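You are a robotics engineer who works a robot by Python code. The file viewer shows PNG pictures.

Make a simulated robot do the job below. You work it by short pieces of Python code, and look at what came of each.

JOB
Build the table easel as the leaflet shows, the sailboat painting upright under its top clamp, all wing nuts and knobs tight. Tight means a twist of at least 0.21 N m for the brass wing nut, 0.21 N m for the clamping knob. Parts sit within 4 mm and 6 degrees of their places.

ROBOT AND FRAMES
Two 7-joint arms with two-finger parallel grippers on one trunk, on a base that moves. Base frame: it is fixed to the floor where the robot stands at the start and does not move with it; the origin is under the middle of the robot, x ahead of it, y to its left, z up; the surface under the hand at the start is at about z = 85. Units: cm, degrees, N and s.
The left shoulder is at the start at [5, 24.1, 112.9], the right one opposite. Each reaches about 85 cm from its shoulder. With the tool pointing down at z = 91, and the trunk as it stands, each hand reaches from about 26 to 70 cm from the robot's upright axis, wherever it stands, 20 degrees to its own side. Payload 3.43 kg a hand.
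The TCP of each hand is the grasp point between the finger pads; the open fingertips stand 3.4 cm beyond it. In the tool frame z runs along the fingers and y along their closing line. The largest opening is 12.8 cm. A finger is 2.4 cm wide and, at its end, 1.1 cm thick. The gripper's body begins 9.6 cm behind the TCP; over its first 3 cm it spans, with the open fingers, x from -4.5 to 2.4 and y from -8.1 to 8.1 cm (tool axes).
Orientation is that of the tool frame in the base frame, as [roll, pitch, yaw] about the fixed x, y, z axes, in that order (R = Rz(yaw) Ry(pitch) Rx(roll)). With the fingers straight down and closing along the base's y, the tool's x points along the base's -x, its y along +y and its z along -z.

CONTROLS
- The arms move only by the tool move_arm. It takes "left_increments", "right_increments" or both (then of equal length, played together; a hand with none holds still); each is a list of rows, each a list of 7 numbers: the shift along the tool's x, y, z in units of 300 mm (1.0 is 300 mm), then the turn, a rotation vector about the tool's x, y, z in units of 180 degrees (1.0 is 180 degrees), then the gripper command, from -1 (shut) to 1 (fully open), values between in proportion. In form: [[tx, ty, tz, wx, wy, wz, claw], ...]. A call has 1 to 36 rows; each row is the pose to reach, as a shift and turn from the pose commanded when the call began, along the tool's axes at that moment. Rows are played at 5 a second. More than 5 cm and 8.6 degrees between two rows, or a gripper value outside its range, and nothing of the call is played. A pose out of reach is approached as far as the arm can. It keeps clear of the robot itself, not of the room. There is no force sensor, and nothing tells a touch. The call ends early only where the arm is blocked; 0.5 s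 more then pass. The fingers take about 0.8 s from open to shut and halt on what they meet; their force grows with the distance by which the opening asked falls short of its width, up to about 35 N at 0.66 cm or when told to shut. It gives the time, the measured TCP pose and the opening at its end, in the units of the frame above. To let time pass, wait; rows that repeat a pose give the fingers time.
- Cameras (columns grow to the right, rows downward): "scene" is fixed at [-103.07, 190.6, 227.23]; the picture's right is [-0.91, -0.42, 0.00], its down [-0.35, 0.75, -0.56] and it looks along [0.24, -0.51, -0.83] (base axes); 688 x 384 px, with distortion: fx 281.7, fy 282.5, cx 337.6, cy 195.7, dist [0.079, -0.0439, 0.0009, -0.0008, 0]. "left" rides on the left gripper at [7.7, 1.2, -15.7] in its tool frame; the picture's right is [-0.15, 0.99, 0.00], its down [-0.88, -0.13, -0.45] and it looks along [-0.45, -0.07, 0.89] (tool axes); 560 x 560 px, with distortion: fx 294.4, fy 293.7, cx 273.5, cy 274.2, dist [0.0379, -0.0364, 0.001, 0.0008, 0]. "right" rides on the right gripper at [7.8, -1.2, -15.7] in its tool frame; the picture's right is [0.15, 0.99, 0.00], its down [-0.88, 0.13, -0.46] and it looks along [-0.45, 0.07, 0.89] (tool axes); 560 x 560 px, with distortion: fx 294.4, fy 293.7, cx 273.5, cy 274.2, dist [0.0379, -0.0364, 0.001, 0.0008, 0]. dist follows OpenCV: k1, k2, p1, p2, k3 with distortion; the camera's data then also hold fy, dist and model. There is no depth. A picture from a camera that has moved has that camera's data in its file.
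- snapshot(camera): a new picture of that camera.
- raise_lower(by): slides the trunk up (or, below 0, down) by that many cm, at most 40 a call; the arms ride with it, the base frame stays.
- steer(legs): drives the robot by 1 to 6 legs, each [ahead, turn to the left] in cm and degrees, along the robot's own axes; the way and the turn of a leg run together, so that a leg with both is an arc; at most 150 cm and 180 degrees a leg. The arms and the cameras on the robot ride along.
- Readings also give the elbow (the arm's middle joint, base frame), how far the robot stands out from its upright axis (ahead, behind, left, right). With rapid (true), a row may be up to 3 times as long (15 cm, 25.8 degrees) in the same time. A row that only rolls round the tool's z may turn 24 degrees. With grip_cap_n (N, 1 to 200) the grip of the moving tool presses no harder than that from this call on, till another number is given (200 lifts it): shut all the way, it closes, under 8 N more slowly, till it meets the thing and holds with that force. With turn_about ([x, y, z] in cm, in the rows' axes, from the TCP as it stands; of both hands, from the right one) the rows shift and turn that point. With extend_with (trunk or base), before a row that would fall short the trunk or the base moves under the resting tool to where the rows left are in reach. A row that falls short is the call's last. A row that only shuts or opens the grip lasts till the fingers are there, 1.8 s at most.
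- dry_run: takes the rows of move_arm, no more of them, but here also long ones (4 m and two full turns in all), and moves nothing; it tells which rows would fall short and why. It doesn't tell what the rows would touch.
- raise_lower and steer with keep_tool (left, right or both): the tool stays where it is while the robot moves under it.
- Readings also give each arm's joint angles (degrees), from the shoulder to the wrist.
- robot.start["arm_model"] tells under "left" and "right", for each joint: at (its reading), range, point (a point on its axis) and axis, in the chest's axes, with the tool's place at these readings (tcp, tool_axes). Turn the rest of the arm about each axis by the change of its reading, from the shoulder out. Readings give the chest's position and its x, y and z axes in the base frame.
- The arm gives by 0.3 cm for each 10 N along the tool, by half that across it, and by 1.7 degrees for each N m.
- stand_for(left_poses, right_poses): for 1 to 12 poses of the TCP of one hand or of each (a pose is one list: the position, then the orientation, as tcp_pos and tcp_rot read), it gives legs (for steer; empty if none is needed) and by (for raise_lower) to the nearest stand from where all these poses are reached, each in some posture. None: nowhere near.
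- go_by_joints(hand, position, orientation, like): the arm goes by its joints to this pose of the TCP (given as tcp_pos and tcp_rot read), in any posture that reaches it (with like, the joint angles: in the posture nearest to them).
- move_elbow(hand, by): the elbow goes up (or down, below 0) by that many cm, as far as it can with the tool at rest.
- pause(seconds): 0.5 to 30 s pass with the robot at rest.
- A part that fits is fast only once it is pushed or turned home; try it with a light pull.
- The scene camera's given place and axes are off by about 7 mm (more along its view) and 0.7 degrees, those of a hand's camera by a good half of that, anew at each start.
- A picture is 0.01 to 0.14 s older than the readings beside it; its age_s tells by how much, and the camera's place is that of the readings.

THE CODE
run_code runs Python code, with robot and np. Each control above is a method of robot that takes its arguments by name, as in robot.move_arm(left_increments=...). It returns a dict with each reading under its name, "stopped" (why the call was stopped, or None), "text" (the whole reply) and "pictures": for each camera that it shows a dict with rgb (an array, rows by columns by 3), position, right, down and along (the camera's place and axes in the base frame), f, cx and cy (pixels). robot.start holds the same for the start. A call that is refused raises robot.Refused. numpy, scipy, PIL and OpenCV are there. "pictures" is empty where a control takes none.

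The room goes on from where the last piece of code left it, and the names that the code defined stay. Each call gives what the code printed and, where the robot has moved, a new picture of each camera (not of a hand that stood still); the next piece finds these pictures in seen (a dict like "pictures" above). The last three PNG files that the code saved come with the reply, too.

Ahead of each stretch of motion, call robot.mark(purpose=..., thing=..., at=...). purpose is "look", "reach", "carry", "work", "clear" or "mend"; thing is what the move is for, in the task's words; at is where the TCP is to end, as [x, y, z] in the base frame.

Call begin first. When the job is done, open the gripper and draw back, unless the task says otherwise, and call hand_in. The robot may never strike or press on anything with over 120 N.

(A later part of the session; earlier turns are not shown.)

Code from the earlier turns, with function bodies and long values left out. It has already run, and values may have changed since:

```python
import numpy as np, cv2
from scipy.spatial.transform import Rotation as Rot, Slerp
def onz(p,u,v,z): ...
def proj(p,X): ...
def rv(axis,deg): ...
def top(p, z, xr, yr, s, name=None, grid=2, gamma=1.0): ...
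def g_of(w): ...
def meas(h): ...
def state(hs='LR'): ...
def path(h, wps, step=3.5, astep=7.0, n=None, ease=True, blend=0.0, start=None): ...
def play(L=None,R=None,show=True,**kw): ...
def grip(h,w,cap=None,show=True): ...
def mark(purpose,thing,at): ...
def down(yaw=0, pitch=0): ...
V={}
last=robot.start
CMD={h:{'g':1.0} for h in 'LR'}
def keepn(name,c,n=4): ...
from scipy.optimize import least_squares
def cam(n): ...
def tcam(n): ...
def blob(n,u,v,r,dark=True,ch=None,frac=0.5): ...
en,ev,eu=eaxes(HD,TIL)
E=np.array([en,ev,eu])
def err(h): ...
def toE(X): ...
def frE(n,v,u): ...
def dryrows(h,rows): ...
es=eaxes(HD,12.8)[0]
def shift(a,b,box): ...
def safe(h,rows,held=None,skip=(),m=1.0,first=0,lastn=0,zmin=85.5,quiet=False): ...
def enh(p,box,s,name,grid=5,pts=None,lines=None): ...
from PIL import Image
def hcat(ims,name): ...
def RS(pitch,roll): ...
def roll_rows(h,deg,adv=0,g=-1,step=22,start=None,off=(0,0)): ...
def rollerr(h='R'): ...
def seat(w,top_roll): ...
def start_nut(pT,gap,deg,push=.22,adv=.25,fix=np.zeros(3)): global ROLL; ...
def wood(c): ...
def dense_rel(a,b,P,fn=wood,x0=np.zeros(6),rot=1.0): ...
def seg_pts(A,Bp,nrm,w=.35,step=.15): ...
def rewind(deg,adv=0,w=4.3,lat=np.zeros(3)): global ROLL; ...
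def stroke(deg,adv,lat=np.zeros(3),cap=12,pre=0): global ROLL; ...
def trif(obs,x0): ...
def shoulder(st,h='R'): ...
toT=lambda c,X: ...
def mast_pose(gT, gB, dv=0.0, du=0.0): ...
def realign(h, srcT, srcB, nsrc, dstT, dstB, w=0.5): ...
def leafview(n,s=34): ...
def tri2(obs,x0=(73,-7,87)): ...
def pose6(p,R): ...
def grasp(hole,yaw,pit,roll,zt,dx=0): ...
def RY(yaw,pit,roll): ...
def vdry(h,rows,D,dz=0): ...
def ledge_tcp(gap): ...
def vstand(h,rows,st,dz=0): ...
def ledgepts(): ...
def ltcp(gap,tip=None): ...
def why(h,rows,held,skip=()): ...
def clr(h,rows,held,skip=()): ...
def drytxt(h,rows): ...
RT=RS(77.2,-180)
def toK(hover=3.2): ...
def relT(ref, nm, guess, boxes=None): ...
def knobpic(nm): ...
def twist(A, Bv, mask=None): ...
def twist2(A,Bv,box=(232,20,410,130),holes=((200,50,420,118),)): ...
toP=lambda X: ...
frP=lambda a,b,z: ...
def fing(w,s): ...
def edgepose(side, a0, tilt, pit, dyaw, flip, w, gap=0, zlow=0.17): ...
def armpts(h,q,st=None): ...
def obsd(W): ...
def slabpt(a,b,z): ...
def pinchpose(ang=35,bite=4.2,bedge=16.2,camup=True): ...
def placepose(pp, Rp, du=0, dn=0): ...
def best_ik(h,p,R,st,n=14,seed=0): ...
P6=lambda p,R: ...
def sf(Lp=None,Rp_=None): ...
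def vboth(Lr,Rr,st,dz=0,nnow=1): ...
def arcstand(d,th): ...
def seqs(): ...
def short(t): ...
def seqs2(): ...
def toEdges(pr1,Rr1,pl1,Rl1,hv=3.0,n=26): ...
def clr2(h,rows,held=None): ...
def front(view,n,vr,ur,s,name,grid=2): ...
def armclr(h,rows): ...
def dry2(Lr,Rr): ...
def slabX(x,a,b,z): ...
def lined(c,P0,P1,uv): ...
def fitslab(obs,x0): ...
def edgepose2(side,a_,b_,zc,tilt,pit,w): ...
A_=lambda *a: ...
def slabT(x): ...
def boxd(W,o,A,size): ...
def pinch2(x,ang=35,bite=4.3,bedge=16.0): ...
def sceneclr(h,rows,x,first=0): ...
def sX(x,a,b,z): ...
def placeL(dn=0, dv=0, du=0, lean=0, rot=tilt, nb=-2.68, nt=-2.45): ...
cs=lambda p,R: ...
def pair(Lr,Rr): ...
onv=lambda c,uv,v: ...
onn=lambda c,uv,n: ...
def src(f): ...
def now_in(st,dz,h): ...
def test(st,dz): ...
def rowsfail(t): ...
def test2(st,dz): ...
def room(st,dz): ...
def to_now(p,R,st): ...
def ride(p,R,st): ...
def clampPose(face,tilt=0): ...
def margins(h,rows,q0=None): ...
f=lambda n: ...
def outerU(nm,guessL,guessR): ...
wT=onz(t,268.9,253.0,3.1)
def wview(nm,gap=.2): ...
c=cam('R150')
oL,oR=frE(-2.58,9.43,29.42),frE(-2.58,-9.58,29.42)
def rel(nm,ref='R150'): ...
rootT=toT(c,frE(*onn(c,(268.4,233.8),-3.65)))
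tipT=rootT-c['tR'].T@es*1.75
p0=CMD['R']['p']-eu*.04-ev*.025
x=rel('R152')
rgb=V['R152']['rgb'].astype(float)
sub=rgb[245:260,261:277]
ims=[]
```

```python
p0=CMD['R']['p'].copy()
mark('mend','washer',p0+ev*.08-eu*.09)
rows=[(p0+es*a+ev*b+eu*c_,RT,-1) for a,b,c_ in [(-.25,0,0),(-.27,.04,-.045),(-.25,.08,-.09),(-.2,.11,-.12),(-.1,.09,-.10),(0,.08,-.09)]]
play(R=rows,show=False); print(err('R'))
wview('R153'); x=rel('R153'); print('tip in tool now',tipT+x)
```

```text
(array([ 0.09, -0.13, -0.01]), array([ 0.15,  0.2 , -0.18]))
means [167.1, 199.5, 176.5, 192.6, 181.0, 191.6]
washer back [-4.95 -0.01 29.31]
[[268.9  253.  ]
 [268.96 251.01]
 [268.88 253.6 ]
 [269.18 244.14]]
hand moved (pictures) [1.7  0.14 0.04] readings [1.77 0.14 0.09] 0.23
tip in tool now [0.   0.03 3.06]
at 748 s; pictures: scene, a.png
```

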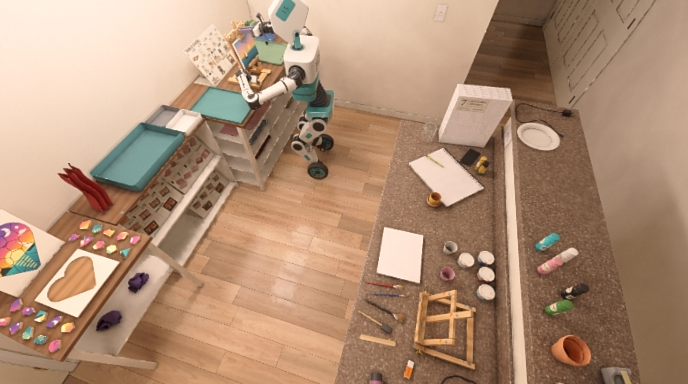

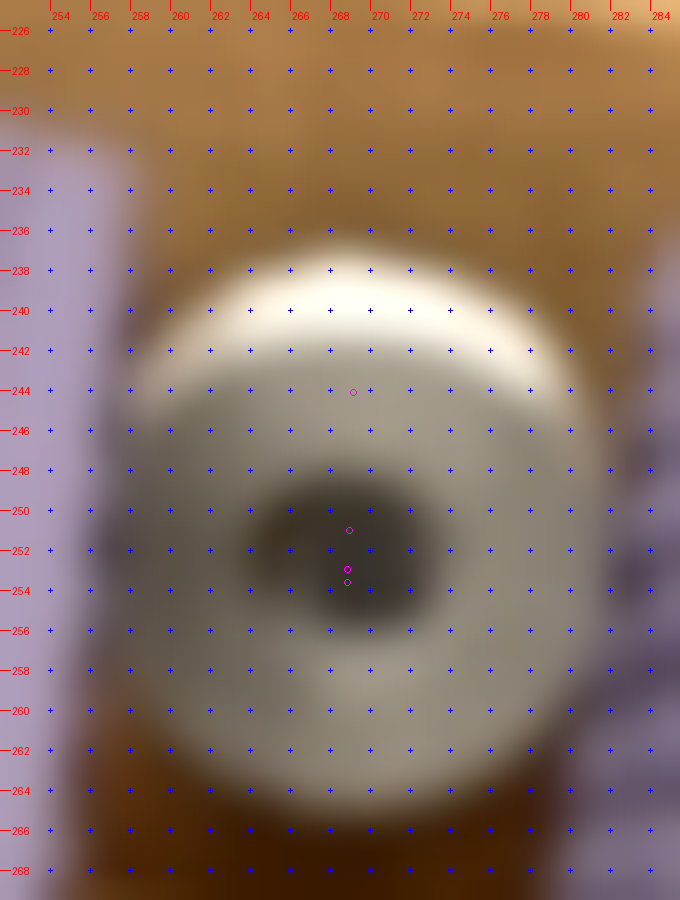

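```python
p0=CMD['R']['p']+eu*.04-ev*.02
mark('carry','washer',p0+es*1.2)
play(R=[(p0+es*s,RT,-1) for s in (.25,.55,.85,1.08,1.2)],show=False); print(err('R'))
wview('R154'); x=rel('R154'); print('tip in tool now',tipT+x)
```

```text
(array([-0.05, -0.18, -0.04]), array([0.16, 0.4 , 0.02]))
means [192.9, 188.5, 171.4, 183.3, 199.9, 175.2]
washer back [-3.87 -0.11 29.32]
[[268.9  253.  ]
 [268.96 251.01]
 [268.67 260.2 ]
 [269.   249.79]]
hand moved (pictures) [2.72 0.09 0.06] readings [2.85 0.04 0.11] 0.09
tip in tool now [-0.03 -0.02  2.04]
at 749 s; pictures: scene, right, a.png
```

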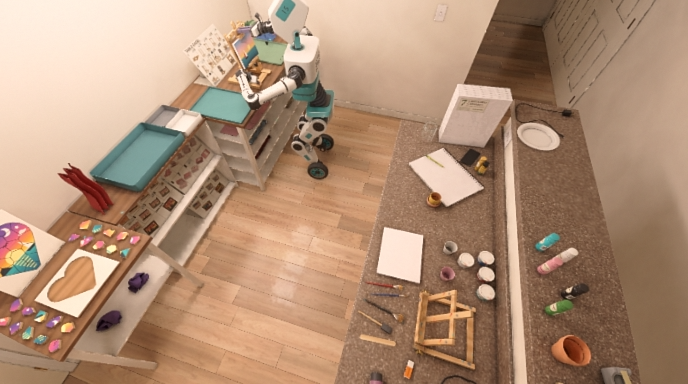

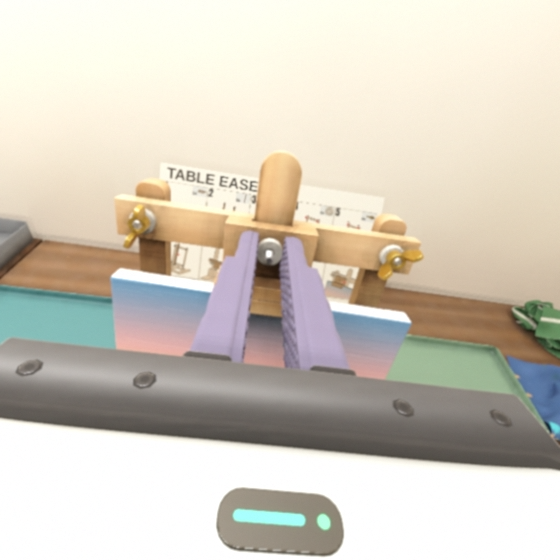

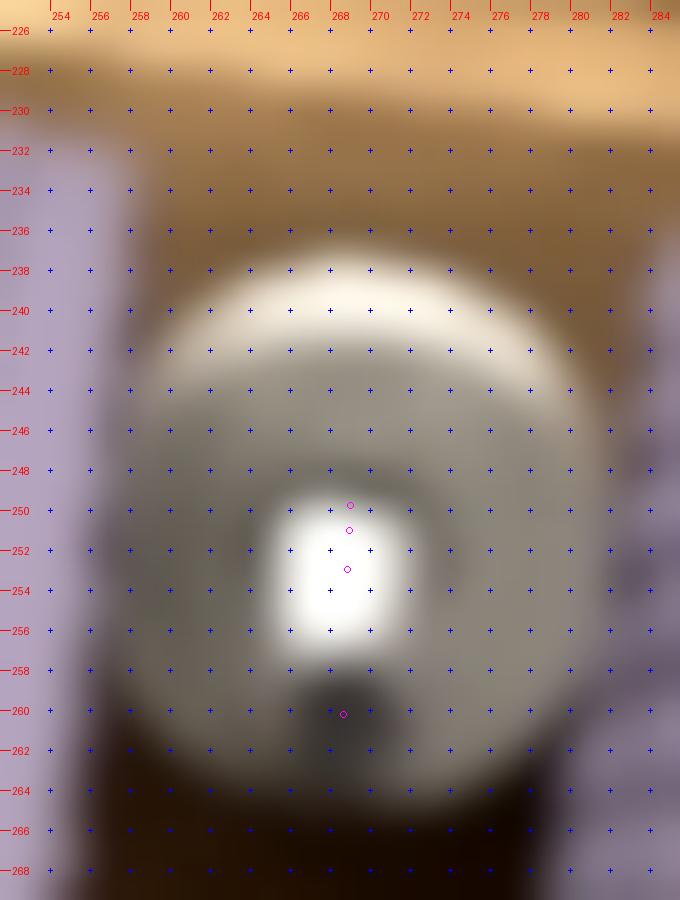

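```python
tipT=tipT+np.array([-.04,0,0])
p1=CMD['R']['p'].copy(); g26=g_of(2.7); gK=g_of(3.9)
RK2=RY(-10,0,-100); pK2=np.array([66.6,-19.8,89.8])
ret=[(p1-es*s,RT,g26) for s in (0,0,.8,2.0,3.5)]
wps=[(p1-es*5.5-ev*2.5,RS(73,-176),g26),(np.array([41.5,11,118.5]),RY(10,45,-150),g_of(3)),(np.array([54,-6,105.]),RY(-2,18,-120),gK),(pK2+[-2.2,1.2,6],RK2,gK),(pK2+[0,0,2.4],RK2,gK)]
rowsR=ret+path('R',wps,blend=2.0,start=ret[-1],ease=False)[:-1]+[(pK2+[-.2,.1,3.0],RK2,gK),(pK2+[0,0,2.4],RK2,gK)]
print(len(rowsR),margins('R',rowsR)[0],[p.round(1) for p,R,g in rowsR[-5:]])
ok=safe('R',rowsR,first=5,m=2)
if ok:
    mark('clear','washer',ret[-1][0]); 
    play(R=ret[:2],show=False)
    mark('reach','clamping knob',pK2)
    play(R=rowsR[2:],show=False); state()
    keepn('R155','right',5); c=cam('R155'); uv=proj(c,[[66.6,-19.8,87.65]])[0]; print(uv)
    enh(V['R155'],(uv[0]-45,uv[1]-45,uv[0]+45,uv[1]+45),9,'a.png',pts=[uv])
    top(c,87.65,(63.6,69.6),(-22.8,-16.8),130,'b.png',1)
```

```text
27 j4 131 j6 -102 j7 -94..-71 e 0.00 [array([ 61.3, -14.7,  98.5]), array([ 63.1, -16.7,  96.6]), array([ 64.9, -18.7,  94.8]), array([ 66.4, -19.7,  92.8]), array([ 66.6, -19.8,  92.2])]
clearance 2.3 at stuC row 5 of 27, lowest 88.8 OK
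L pos [38.56 37.02 90.58] rot [179.7  45.4  98.5] w 0.01 | meas-cmd [-0.18  0.07  0.54] [-0.36 -0.27 -0.18] 
   q [77.8, 42.6, -81.4, 104.2, 112.5, -58.0, -46.7] elbow [12.79, 72.87, 106.26]
R pos [ 66.69 -19.74  92.06] rot [179.8   0.3 -89.7] w 3.87 | meas-cmd [ 0.09  0.06 -0.14] [0.3 0.2 0.3] 
   q [100.3, 51.7, -105.1, 29.0, 99.3, -92.4, -96.0] elbow [37.25, -14.96, 114.19]
t 755.5 stopped None base [-1.51, 22.35, 17.7] chest [-1.32, 22.39, 110.85]
means [166.4, 157.6, 158.0, 167.5, 155.8]
[270.1  243.81]
at 755 s; pictures: scene, right, a.png, b.png
```

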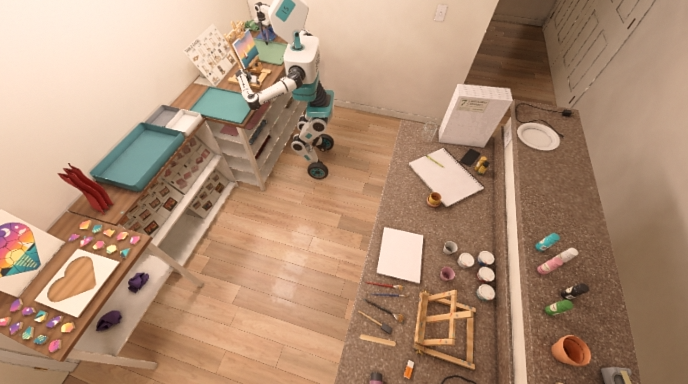

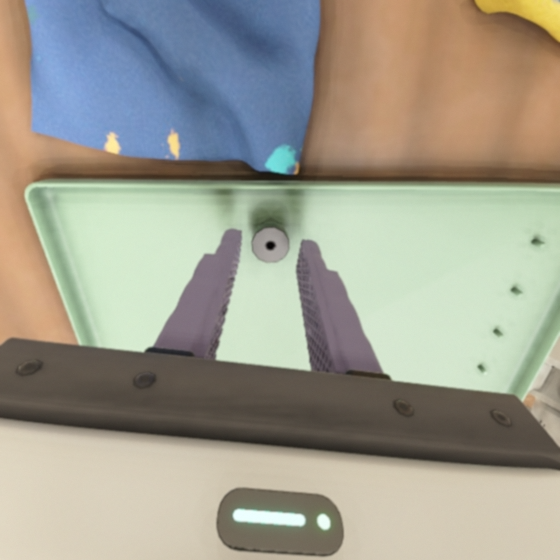

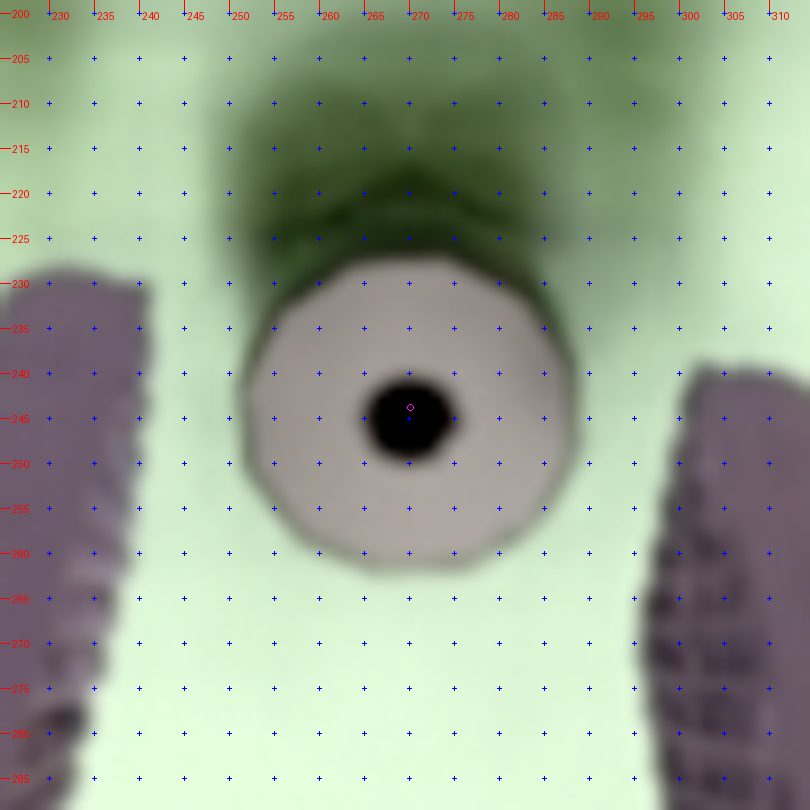

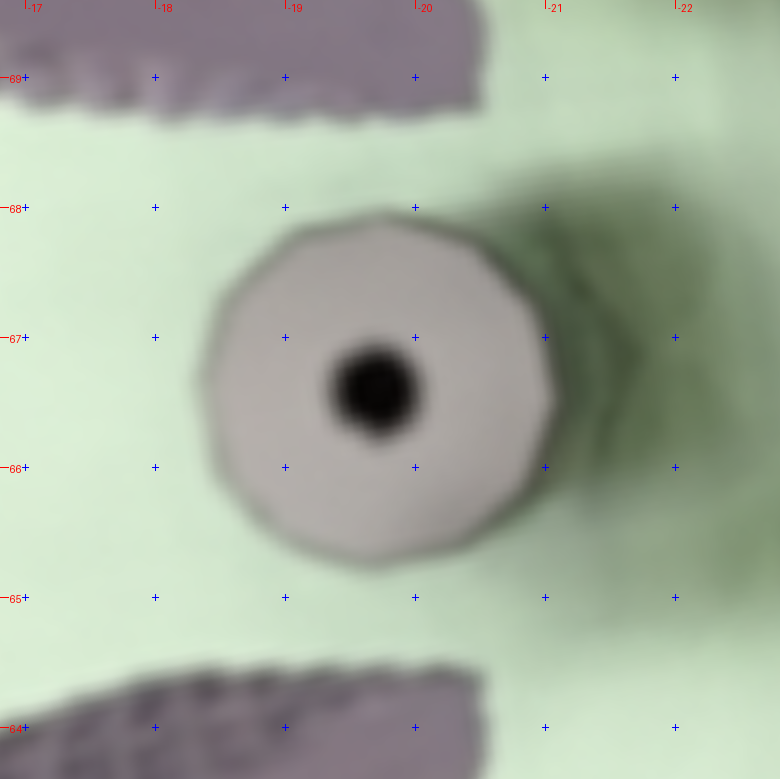

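```python
c=cam('R155'); uvk=blob('R155',270.2,245,8); kp=onz(c,*uvk,87.65); print(uvk,kp,toT(c,kp))
from scipy.ndimage import map_coordinates
img=c['rgb'].astype(float); ch=img[...,1]-img[...,0]
th=np.radians(np.arange(0,360,2.)); rs_=np.arange(1.0,1.75,.005); rad=[]
for a in th:
    X=kp+np.outer(rs_,[np.cos(a),np.sin(a),0]); uv=proj(c,X); g_=map_coordinates(cv2.GaussianBlur(img[...,1],(0,0),.5),[uv[:,1],uv[:,0]],order=3)
    d=np.abs(np.gradient(g_)); rad.append((rs_*d**3).sum()/(d**3).sum())
rad=np.array(rad); from scipy.ndimage import uniform_filter1d, median_filter
res=rad-uniform_filter1d(rad,15,mode='wrap'); res=np.clip(res,-.04,.04); z12=(res*np.exp(1j*12*th)).mean(); print('vertex at',np.degrees(np.angle(z12))/12,abs(z12),np.median(rad))
```

```text
(270.04, 245.12) [ 66.59 -19.7   87.65] [-0.05  0.06  4.46]
vertex at -2.160051296008388 0.007318385763152977 1.3894631125879022
at 755 s; pictures: none, as the robot has not moved
```

```python
p0=CMD['R']['p'].copy(); gp=p0+RK2@np.array([-.05,.06,0]); gp[2]=89.87; RK3=down(102.5)
print(np.degrees(Rot.from_matrix(RK2.T@RK3).as_rotvec()))
mark('reach','clamping knob',gp)
rows=[(gp+[0,0,z],RK2@rv([0,0,1],-12.5*s),g_of(3.7)) for z,s in ((1.6,.5),(.8,1),(.25,1),(0,1))]
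if dryrows('R',rows):
    play(R=rows,show=False); print(meas('R')[0])
    grip('R',0,show=False); state('R')
    keepn('R156','right',5); V['R156']['loaded']=True
    zt=meas('R')[0][2]-87.65; uvk=blob('R156',269,258,9); kT=onz(tcam('R156'),*uvk,zt); print(uvk,kT)
    enh(V['R156'],(230,215,310,295),10,'a.png',pts=proj(tcam('R156'),[[0,0,zt]]))
```

```text
[  0.    0.  -12.5]
[ 66.61 -19.91  89.81]
R pos [ 66.56 -19.93  89.86] rot [180.    0.2 -77.7] w 2.69 | meas-cmd [ 0.02 -0.18 -0.01] [ 0.2   0.04 -0.2 ] 
   q [97.7, 53.4, -103.6, 32.1, 98.8, -90.0, -106.6] elbow [36.78, -15.84, 113.28]
t 757.6 stopped None base [-1.51, 22.35, 17.7] chest [-1.32, 22.39, 110.85]
means [163.7, 154.2, 147.8, 163.9, 162.6]
(269.02, 257.04) [0.   0.01 2.21]
at 758 s; pictures: scene, right, a.png
```

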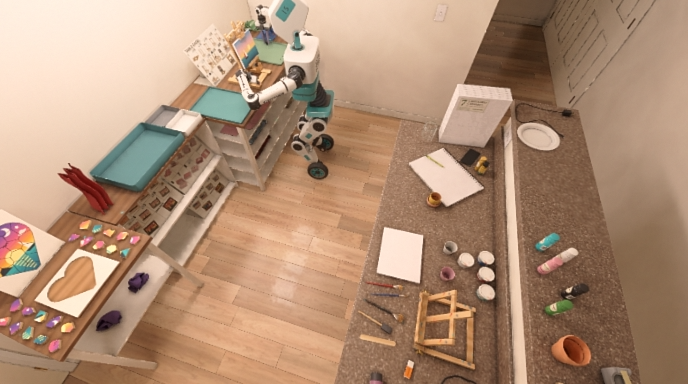

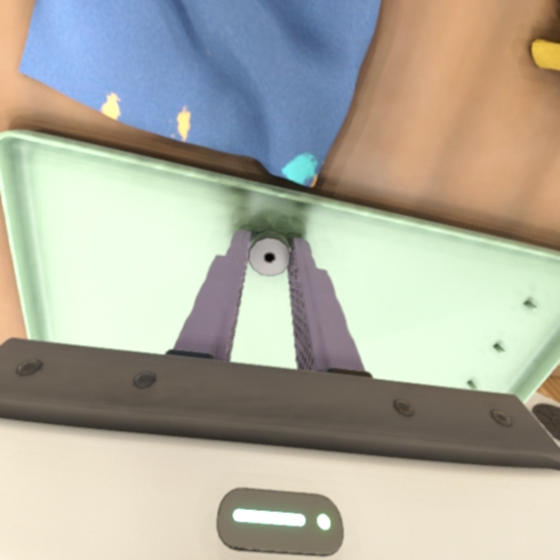

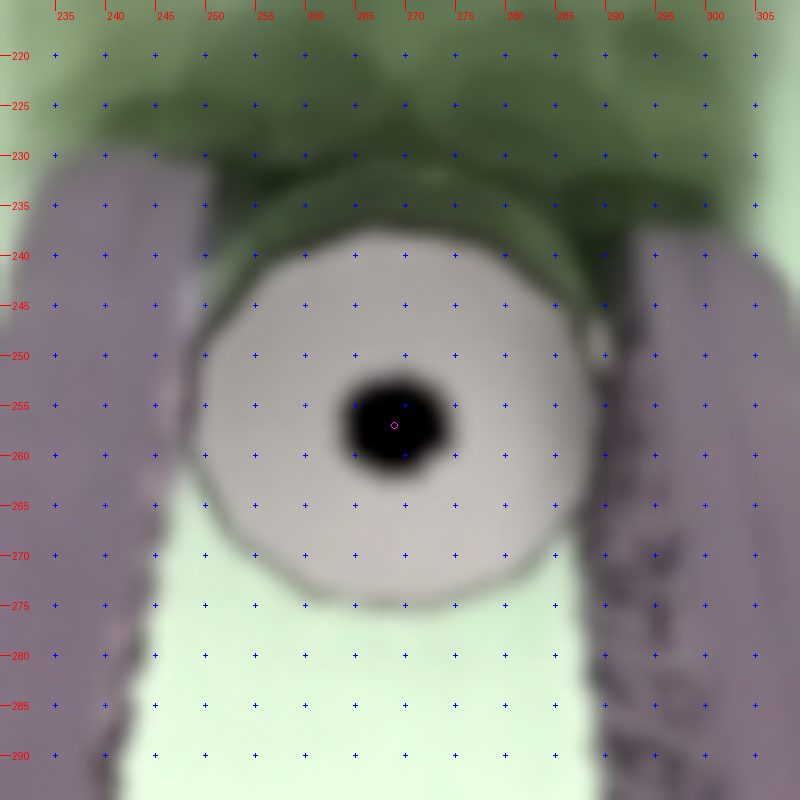

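```python
kB=np.array([0,0.01,4.46])
heldK=np.array([[1.4*np.cos(a),1.4*np.sin(a),z] for a in np.arange(0,6.28,.5) for z in (2.2,3.5,4.46)])
tipU=frE(-5.4,-0.03,29.37)
p1=CMD['R']['p'].copy(); R1=CMD['R']['R']; pT6=tipU-es*.8-RT@kB
wps=[(p1+[-1,.3,4.5],R1,-1),(np.array([54,-6,105.]),RY(-2,18,-125),-1),(np.array([41.0,12,118.5]),RY(10,45,-152),-1),(pT6-es*2.6-ev*1.0,RS(75,-177),-1),(pT6-es*.9,RT,-1),(pT6,RT,-1)]
rowsR=path('R',wps,blend=1.5); print(len(rowsR),margins('R',rowsR)[0],[toE(p).round(1) for p,R,g in rowsR[-5:]])
ok=safe('R',rowsR,held=heldK,first=1,m=.4); why('R',rowsR,heldK)
if ok:
    mark('carry','clamping knob',pT6)
    play(R=rowsR,show=False); state(); print(err('R'))
    keepn('R157','right',6); V['R157']['loaded']=True
    x=rel('R157'); print('tip in tool now',tipT+x,'knob base',kB,blob('R157',269,257,8))
    enh(V['R157'],(235,210,305,290),10,'a.png',pts=proj(tcam('R157'),[tipT+x,tipT+x+[0,0,1.4]]))
```

```text
23 j4 131 j6 -104 j7 -105..-70 e 0.00 [array([-14.1,  -6.1,  27.2]), array([-13.6,  -3.8,  28.2]), array([-12.8,  -1.7,  29.1]), array([-11.8,  -0.3,  29.5]), array([-10.7,  -0. ,  29.4])]
clearance 1.2 at stuC row 22 of 23, lowest 87.9 OK
   stuC (np.float64(1.2), 22, 'held', array([ 1.3, -0.4,  4.5]))
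   clampBar (np.float64(1.6), 22, 'held', array([-1.4,  0.2,  4.5]))
   clampB (np.float64(1.7), 22, 'held', array([0.1, 1.4, 4.5]))
   mast (np.float64(2.8), 22, 'held', array([1.4, 0. , 4.5]))
   pt8 (np.float64(3.4), 22, 'held', array([-1.4,  0.2,  4.5]))
L pos [38.56 37.02 90.58] rot [179.7  45.4  98.5] w 0.01 | meas-cmd [-0.18  0.07  0.54] [-0.36 -0.27 -0.18] 
   q [77.9, 42.6, -81.3, 104.3, 112.6, -58.1, -46.5] elbow [12.65, 72.88, 106.19]
R pos [ 44.62  26.67 123.13] rot [-179.3  -77.4    8.1] w 2.69 | meas-cmd [ 0.12 -0.11 -0.03] [ 0.18 -0.18 -0.11] 
   q [142.5, 26.0, -96.6, 127.9, 63.8, -98.6, -74.6] elbow [31.05, -4.88, 133.58]
t 762.7 stopped None base [-1.51, 22.35, 17.7] chest [-1.36, 22.44, 110.89]
(array([ 0.11, -0.13, -0.01]), array([ 0.17, -0.2 , -0.08]))
means [193.0, 193.2, 207.8, 195.6, 194.1, 196.1]
hand moved (pictures) [-0.4  -0.05  0.1 ] readings [-0.39 -0.03  0.08] 0.3
tip in tool now [-0.07 -0.16  5.16] knob base [0.   0.01 4.46] (269.06, 256.63)
at 763 s; pictures: scene, right, a.png
```

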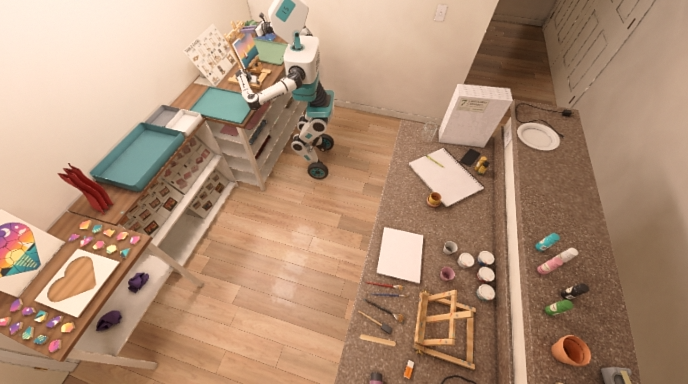

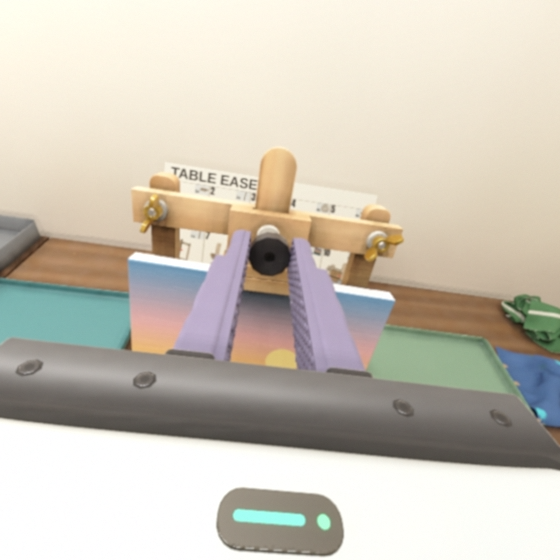

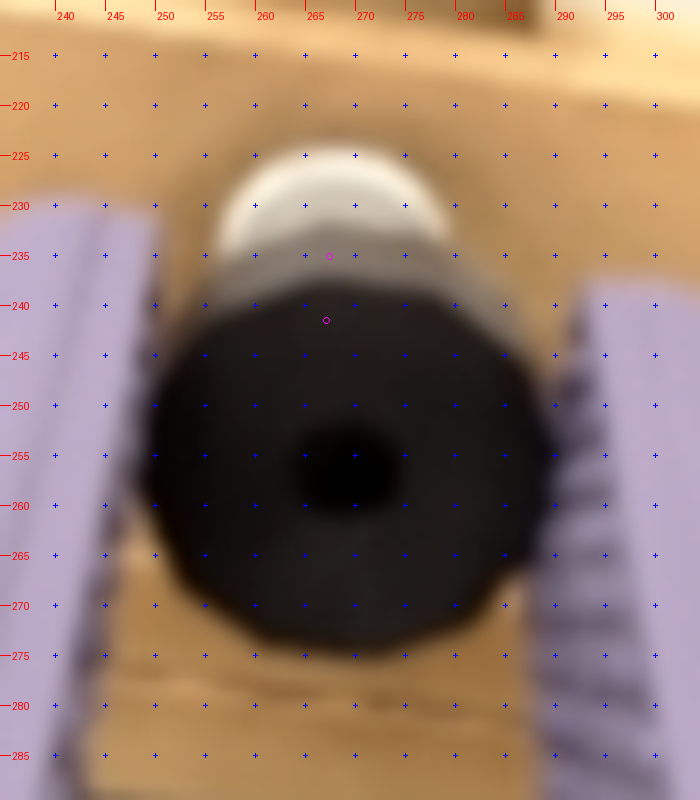

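```python
p0=CMD['R']['p'].copy(); d=RT@np.array([-.07,-.15,.55])
mark('carry','clamping knob',p0+d)
play(R=[(p0+d-es*s,RT,-1) for s in (.35,.12,0)],show=False); print(err('R'))
keepn('R158','right',6); V['R158']['loaded']=True
x=rel('R158'); print('tip in tool now',tipT+x,'knob base',kB)
enh(V['R158'],(235,210,305,290),10,'a.png',pts=proj(tcam('R158'),[tipT+x,tipT+x+[0,0,1.4]]))
p0=CMD['R']['p']+es*.35
for lo,hi in [(-180,70),(-180,90),(-180,110),(-220,70),(-240,70),(-260,70)]:
    rows=[(p0,RS(77.2,r),-1) for r in list(np.arange(-180,lo-1,-20))+list(np.linspace(lo,hi,15))]; print(lo,hi,drytxt('R',rows))
```

```text
(array([-0.04,  0.12,  0.11]), array([ 0.24, -0.2 , -0.27]))
means [200.6, 184.0, 198.8, 192.9, 177.6, 190.5]
hand moved (pictures) [0.1  0.16 0.02] readings [0.02 0.31 0.07] 0.45
tip in tool now [0.   0.06 4.66] knob base [0.   0.01 4.46]
-180 70 ok
-180 90  row 16 (row 16: joint 6, 7 at its end (1 is at the shoulder); short by 0.1 cm and 9.0 degrees; another posture of the arm
-180 110  row 15, 16 (row 15: joint 6, 7 at its end (1 is at the shoulder); short by 0.2 cm and 8.0 degrees; another posture of the
-220 70 ok
-240 70 ok
-260 70 ok
at 764 s; pictures: scene, right, a.png
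```

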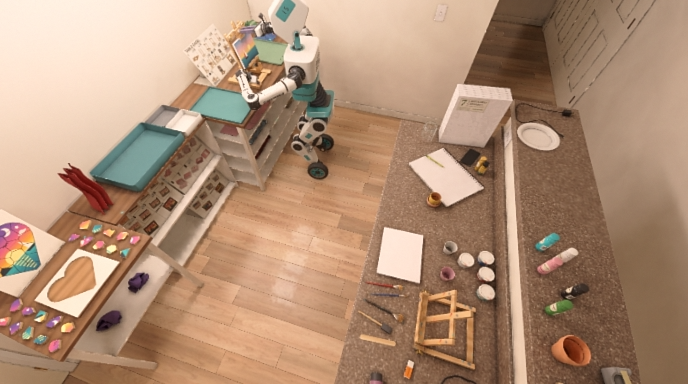

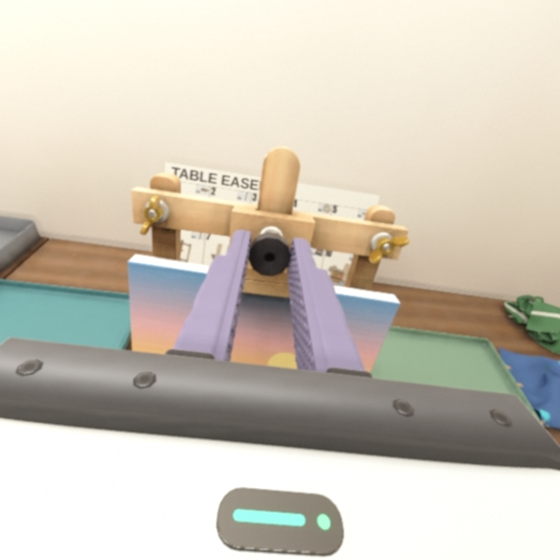

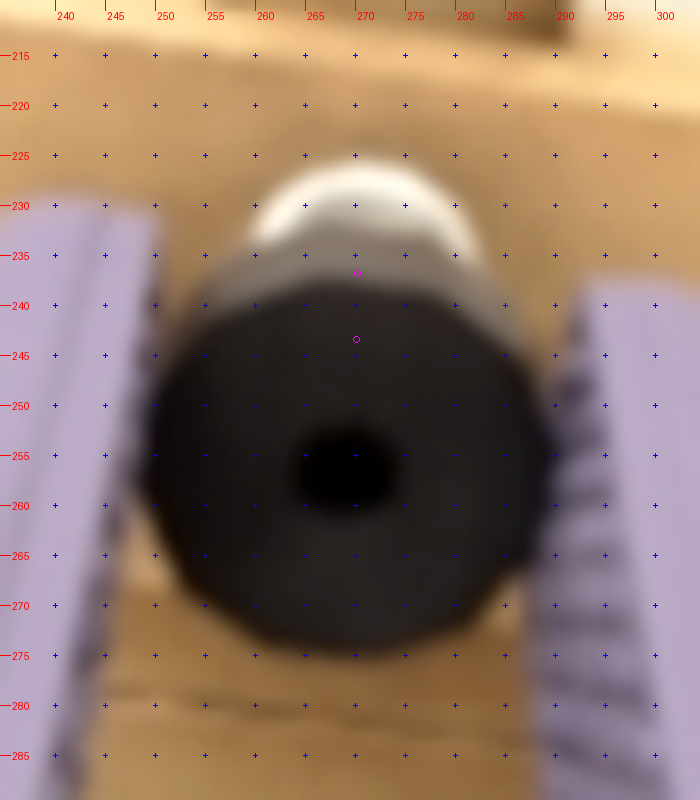

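```python
p0=CMD['R']['p']+RT@np.array([0,.04,0])
mark('carry','clamping knob',p0+es*.45)
play(R=[(p0+es*s,RT,-1) for s in (.1,.22,.34,.45)],show=False); print(err('R'))
keepn('R159','right',6); V['R159']['loaded']=True
x=rel('R159'); print('tip in tool now',tipT+x,'knob base',kB)
enh(V['R159'],(235,210,305,290),10,'a.png',pts=proj(tcam('R159'),[tipT+x,tipT+x+[0,0,1.4]]))
for k in ['R113','R114','R115','R116','K0a','K1a','K1b','K2b','K3b','K4b','K5b','K6b','K7b']: print(k,toE(cam(k)['tp']).round(2),end='; ')
```

```text
(array([ 0.03, -0.13, -0.07]), array([ 0.24, -0.  , -0.17]))
means [174.8, 185.2, 178.5, 191.5, 199.3, 199.6]
hand moved (pictures) [ 0.51  0.09 -0.09] readings [ 0.55  0.08 -0.07] 0.44
tip in tool now [ 0.1  -0.02  4.25] knob base [0.   0.01 4.46]
R113 [  5.54 -49.25  -1.38]; R114 [-11.79   0.06   4.39]; R115 [-10.38   0.13   4.51]; R116 [-10.01   0.21   4.47]; K0a [-9.61  0.    4.32]; K1a [-9.57  0.07  4.39]; K1b [-9.44  0.19  4.33]; K2b [-9.31 -0.05  4.41]; K3b [-9.26 -0.01  4.31]; K4b [-9.37  0.05  4.35]; K5b [-9.22  0.09  4.37]; K6b [-9.12  0.06  4.42]; K7b [-9.31  0.02  4.43];
at 765 s; pictures: scene, right, a.png
```

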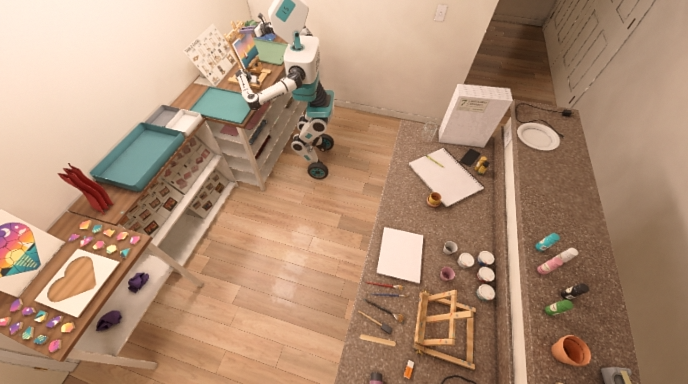

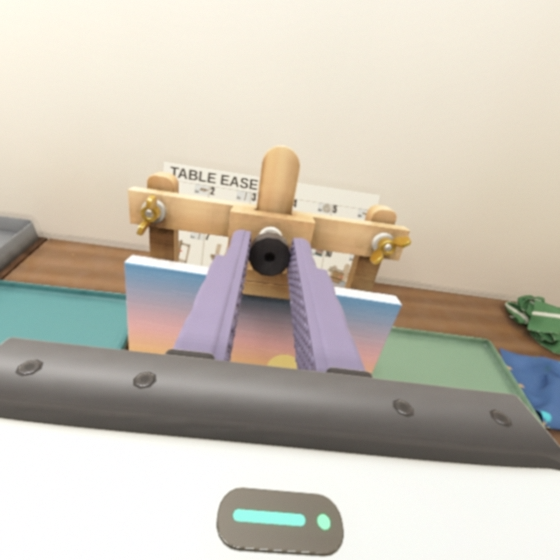

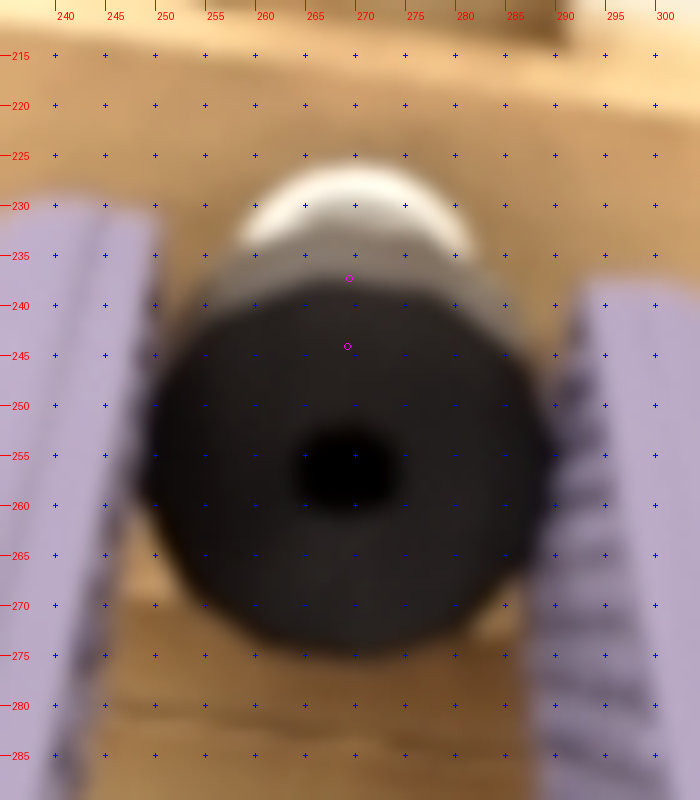

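```python
p0=CMD['R']['p']+RT@np.array([.05,0,0]); ROLL=-180
mark('work','clamping knob',p0+es*.25)
r1=roll_rows('R',-70,.08,step=23.5,start=(p0,RT)); r2=roll_rows('R',310,.17,step=22.5,start=r1[-1][:2])
rows=r1+[r1[-1]]+r2
if dryrows('R',rows):
    play(R=rows,show=False,grip_cap_n=20); ROLL=60
    state(); print(err('R'),rollerr(),toE(meas('R')[0]))
    keepn('M0','right',5); V['M0']['loaded']=True
    enh(V['M0'],(235,210,305,290),10,'a.png')
```

```text
L pos [38.56 37.01 90.58] rot [179.7  45.4  98.5] w 0.01 | meas-cmd [-0.18  0.06  0.54] [-0.36 -0.27 -0.18] 
   q [77.7, 42.6, -81.4, 104.2, 112.4, -57.9, -46.8] elbow [12.86, 72.5, 106.14]
R pos [ 45.79  26.94 122.75] rot [104.4  29.3 106.2] w 2.7 | meas-cmd [ 0.11 -0.13 -0.11] [-0.04 -0.28  0.16] 
   q [131.1, 26.9, -89.0, 127.3, 56.1, -105.1, 160.0] elbow [34.75, -4.1, 129.91]
t 769.1 stopped None base [-1.51, 22.35, 17.7] chest [-1.38, 22.42, 111.14]
(array([ 0.11, -0.15, -0.09]), array([-0.12, -0.27,  0.14])) -0.1187118142042438 [-9.3  -0.06 29.31]
means [166.4, 169.6, 173.8, 166.6, 164.5]
at 769 s; pictures: scene, right, a.png
```

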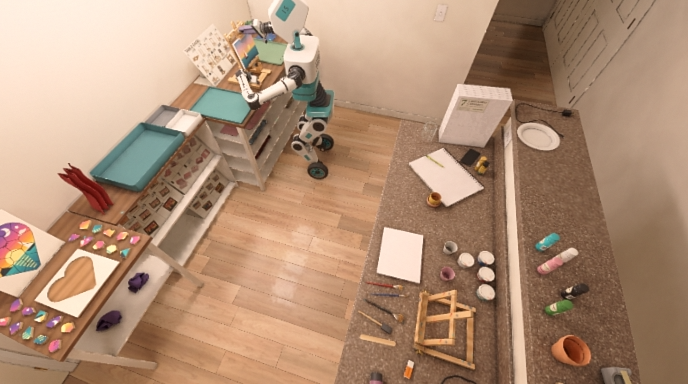

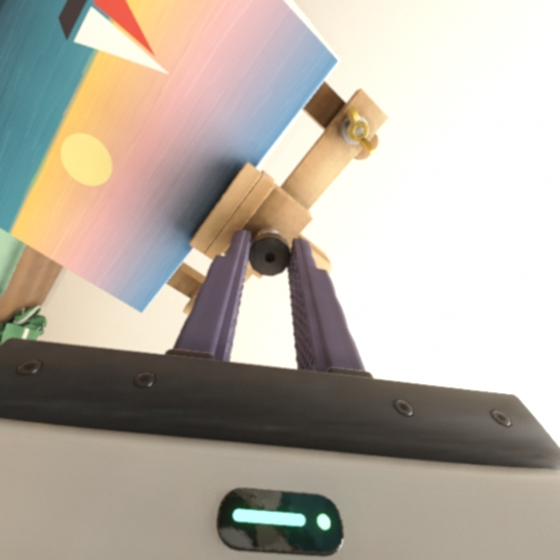

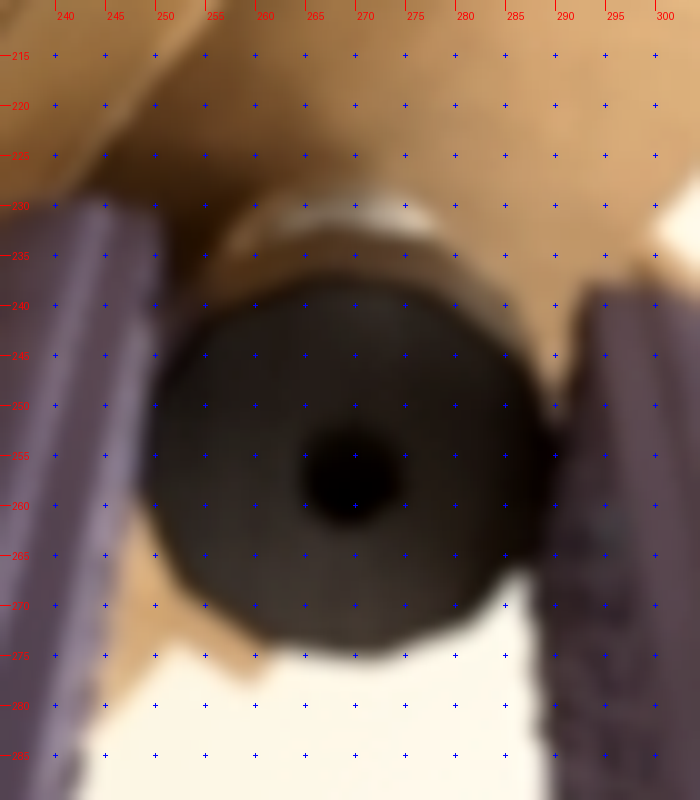

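```python
p0=CMD['R']['p'].copy(); R1=CMD['R']['R']
mark('work','clamping knob',p0-es*.4)
play(R=[(p0-es*s,R1,-1) for s in (.15,.3,.4)],show=False); print(err('R'),toE(meas('R')[0]),last['right_gripper_width'])
keepn('M1','right',5); V['M1']['loaded']=True
for nm,b in [('nut',(335,105,385,160)),('corner',(310,35,360,85)),('cornerR',(115,280,165,325)),('bar',(215,150,300,215)),('sun',(55,125,120,195)),('cloth',(2,305,55,340)),('knob',(255,232,285,265))]:
    try: print(nm,shift(V['M0'],V['M1'],b))
    except Exception as e: print(nm,'x')
c=cam('M0'); X=np.array([frE(-2.58,9.43,29.42),frE(-3.9,11,25.55),frE(-3.9,-11.7,24.9),frE(-5,2.5,26.5)]); print('if free:',(proj(c,X+es*.4)-proj(c,X)).round(2))
```

```text
(array([ 0.12, -0.19,  0.05]), array([-0.14, -0.27,  0.24])) [-9.69 -0.1  29.47] 2.7
means [167.3, 170.6, 171.5, 155.9, 158.1]
nut (array([-0.99, -1.84], dtype=float32), 0.995)
corner (array([-0.57, -1.  ], dtype=float32), 0.998)
cornerR (array([ 1.46, -3.42], dtype=float32), 0.998)
bar (array([ 0.41, -2.19], dtype=float32), 0.982)
sun (array([ 2.3 , -2.98], dtype=float32), 0.842)
cloth (array([-0.17, -0.46], dtype=float32), 0.968)
knob (array([ 0.05, -0.02], dtype=float32), 0.985)
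if free: [[-1.57 -0.12]
 [-1.37  1.31]
 [ 1.86 -2.68]
 [ 0.21 -1.25]]
at 770 s; pictures: scene, right
```

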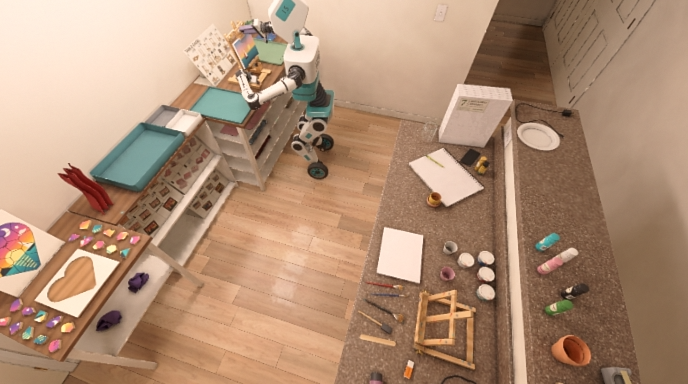

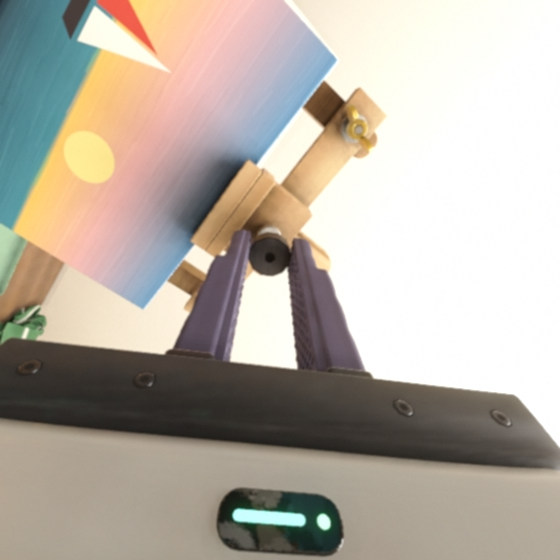

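```python
ims=[]
names=['R115','R116','R117','K0a','K1a','K1b','K2a','K2b','K3a','K3b','K5b','K7b']
for k in names:
    enh(V[k],(240,215,300,285),4,'t.png',grid=20); ims.append(Image.open('t.png').copy())
    c=cam(k); roll=np.degrees(Rot.from_matrix(RS(77.2,0).T@c['tR']).as_rotvec())[2]
    print(k,toE(c['tp']).round(2),round(roll))
hcat(ims[:6],'a.png'); hcat(ims[6:],'b.png')
ims=[]
for k in ['R157','R158','R159','M0','M1']:
    enh(V[k],(240,215,300,285),4,'t.png',grid=20); ims.append(Image.open('t.png').copy())
hcat(ims,'c.png')
```

```text
R115 [-10.38   0.13   4.51] -180
R116 [-10.01   0.21   4.47] -180
R117 [-9.43  0.07  4.31] 100
K0a [-9.61  0.    4.32] 160
K1a [-9.57  0.07  4.39] 159
K1b [-9.44  0.19  4.33] 100
K2a [-9.42  0.    4.27] 151
K2b [-9.31 -0.05  4.41] 100
K3a [-9.4   0.1   4.29] 151
K3b [-9.26 -0.01  4.31] 100
K5b [-9.22  0.09  4.37] 100
K7b [-9.31  0.02  4.43] 99
at 770 s; pictures: b.png, t.png, c.png
```

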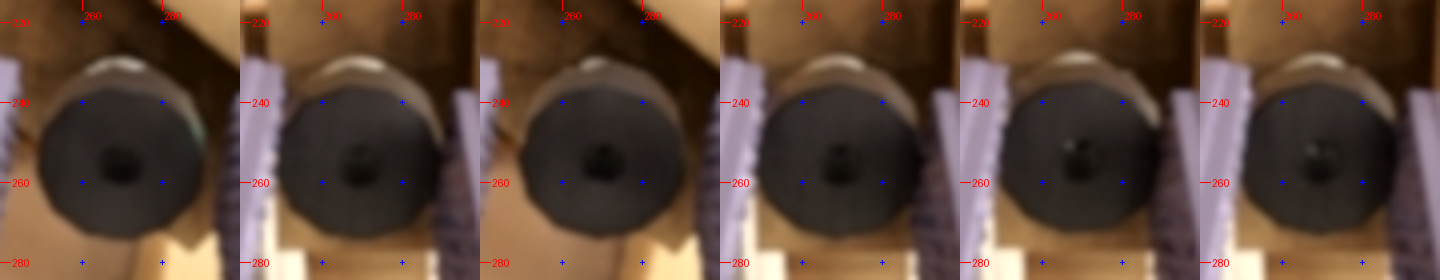

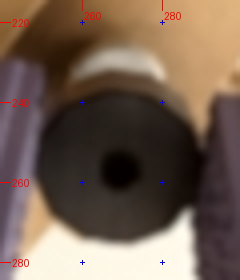

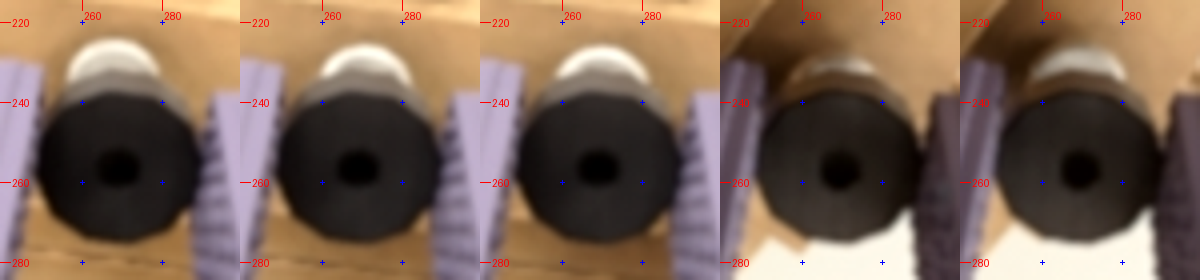

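View /workdir/runs/start0/a.png

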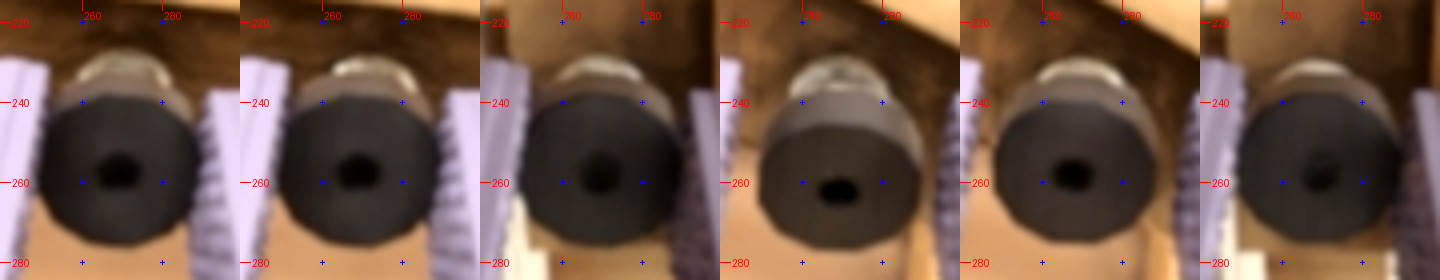

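```python
FE=np.array([frE(-2.58,9.43,29.42),frE(-3.9,11,25.55),frE(-3.9,-11.7,24.9),frE(-3.95,4.4,18.3)])
def relF(ref,nm,guess=None,feats=FE,r=16):
    c=cam(ref); t=tcam(ref); g_=c['tR'].T@(c['tp']-cam(nm)['tp']) if guess is None else guess
    g=lambda p:cv2.GaussianBlur(p['rgb'].astype(np.float32).mean(2),(0,0),.8)
    XT=[];out=[]
    for X in feats:
        X=toT(c,X); u0=proj(t,[X])[0]; u1=proj(t,[X+g_])[0]
        if not(r+2<u0[0]<558-r and r+2<u0[1]<325): continue
        if u0[1]>212 and 150<u0[0]<385: continue
        sc=np.linalg.norm(X-t['position'])/np.linalg.norm(X+g_-t['position'])
        M=np.array([[1/sc,0,u0[0]-r/sc],[0,1/sc,u0[1]-r/sc]],np.float32)
        T=cv2.warpAffine(g(V[ref]),M,(2*r+1,2*r+1),flags=cv2.INTER_CUBIC|cv2.WARP_INVERSE_MAP)
        W=np.array([[1,0,u1[0]-r],[0,1,u1[1]-r]],np.float32)
        try: cc,W=cv2.findTransformECC(T,g(V[nm]),W,cv2.MOTION_TRANSLATION,(3,60,1e-5),None,1)
        except Exception: continue
        XT.append(X); out.append(W[:,2]+r)
    XT=np.array(XT); s=least_squares(lambda x:(proj(t,XT+x)-np.array(out)).ravel(),g_); M=E@c['tR']
    print('hand vs easel (pictures)',-(M@s.x).round(2),'readings',-(M@g_).round(2),'n',len(XT),'res',np.abs(s.fun).max().round(2)); return s.x
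relF('M0','M1')
p0=CMD['R']['p'].copy(); R1=CMD['R']['R']
mark('work','clamping knob',p0+es*.7)
play(R=[(p0+es*s,R1,-1) for s in (.2,.4,.58,.7)],show=False); print(err('R'),toE(meas('R')[0]),last['right_gripper_width'])
keepn('M2','right',5); V['M2']['loaded']=True
relF('M0','M2'); print(shift(V['M0'],V['M2'],(255,232,285,265)),shift(V['M0'],V['M2'],(2,305,55,340)))
enh(V['M2'],(235,210,305,290),10,'a.png')
```

```text
hand vs easel (pictures) [-0.35 -0.09  0.05] readings [-0.37 -0.07  0.06] n 4 res 0.26
(array([ 0.12, -0.1 ,  0.01]), array([-0.23, -0.29,  0.22])) [-8.99 -0.01 29.41] 2.7
means [179.3, 172.7, 157.0, 166.4, 159.9]
hand vs easel (pictures) [ 0.27 -0.07  0.03] readings [0.27 0.01 0.06] n 4 res 0.31
(array([ 0.04, -0.01], dtype=float32), 0.995) (array([-1.75,  0.54], dtype=float32), 0.994)
at 771 s; pictures: scene, right, a.png
```

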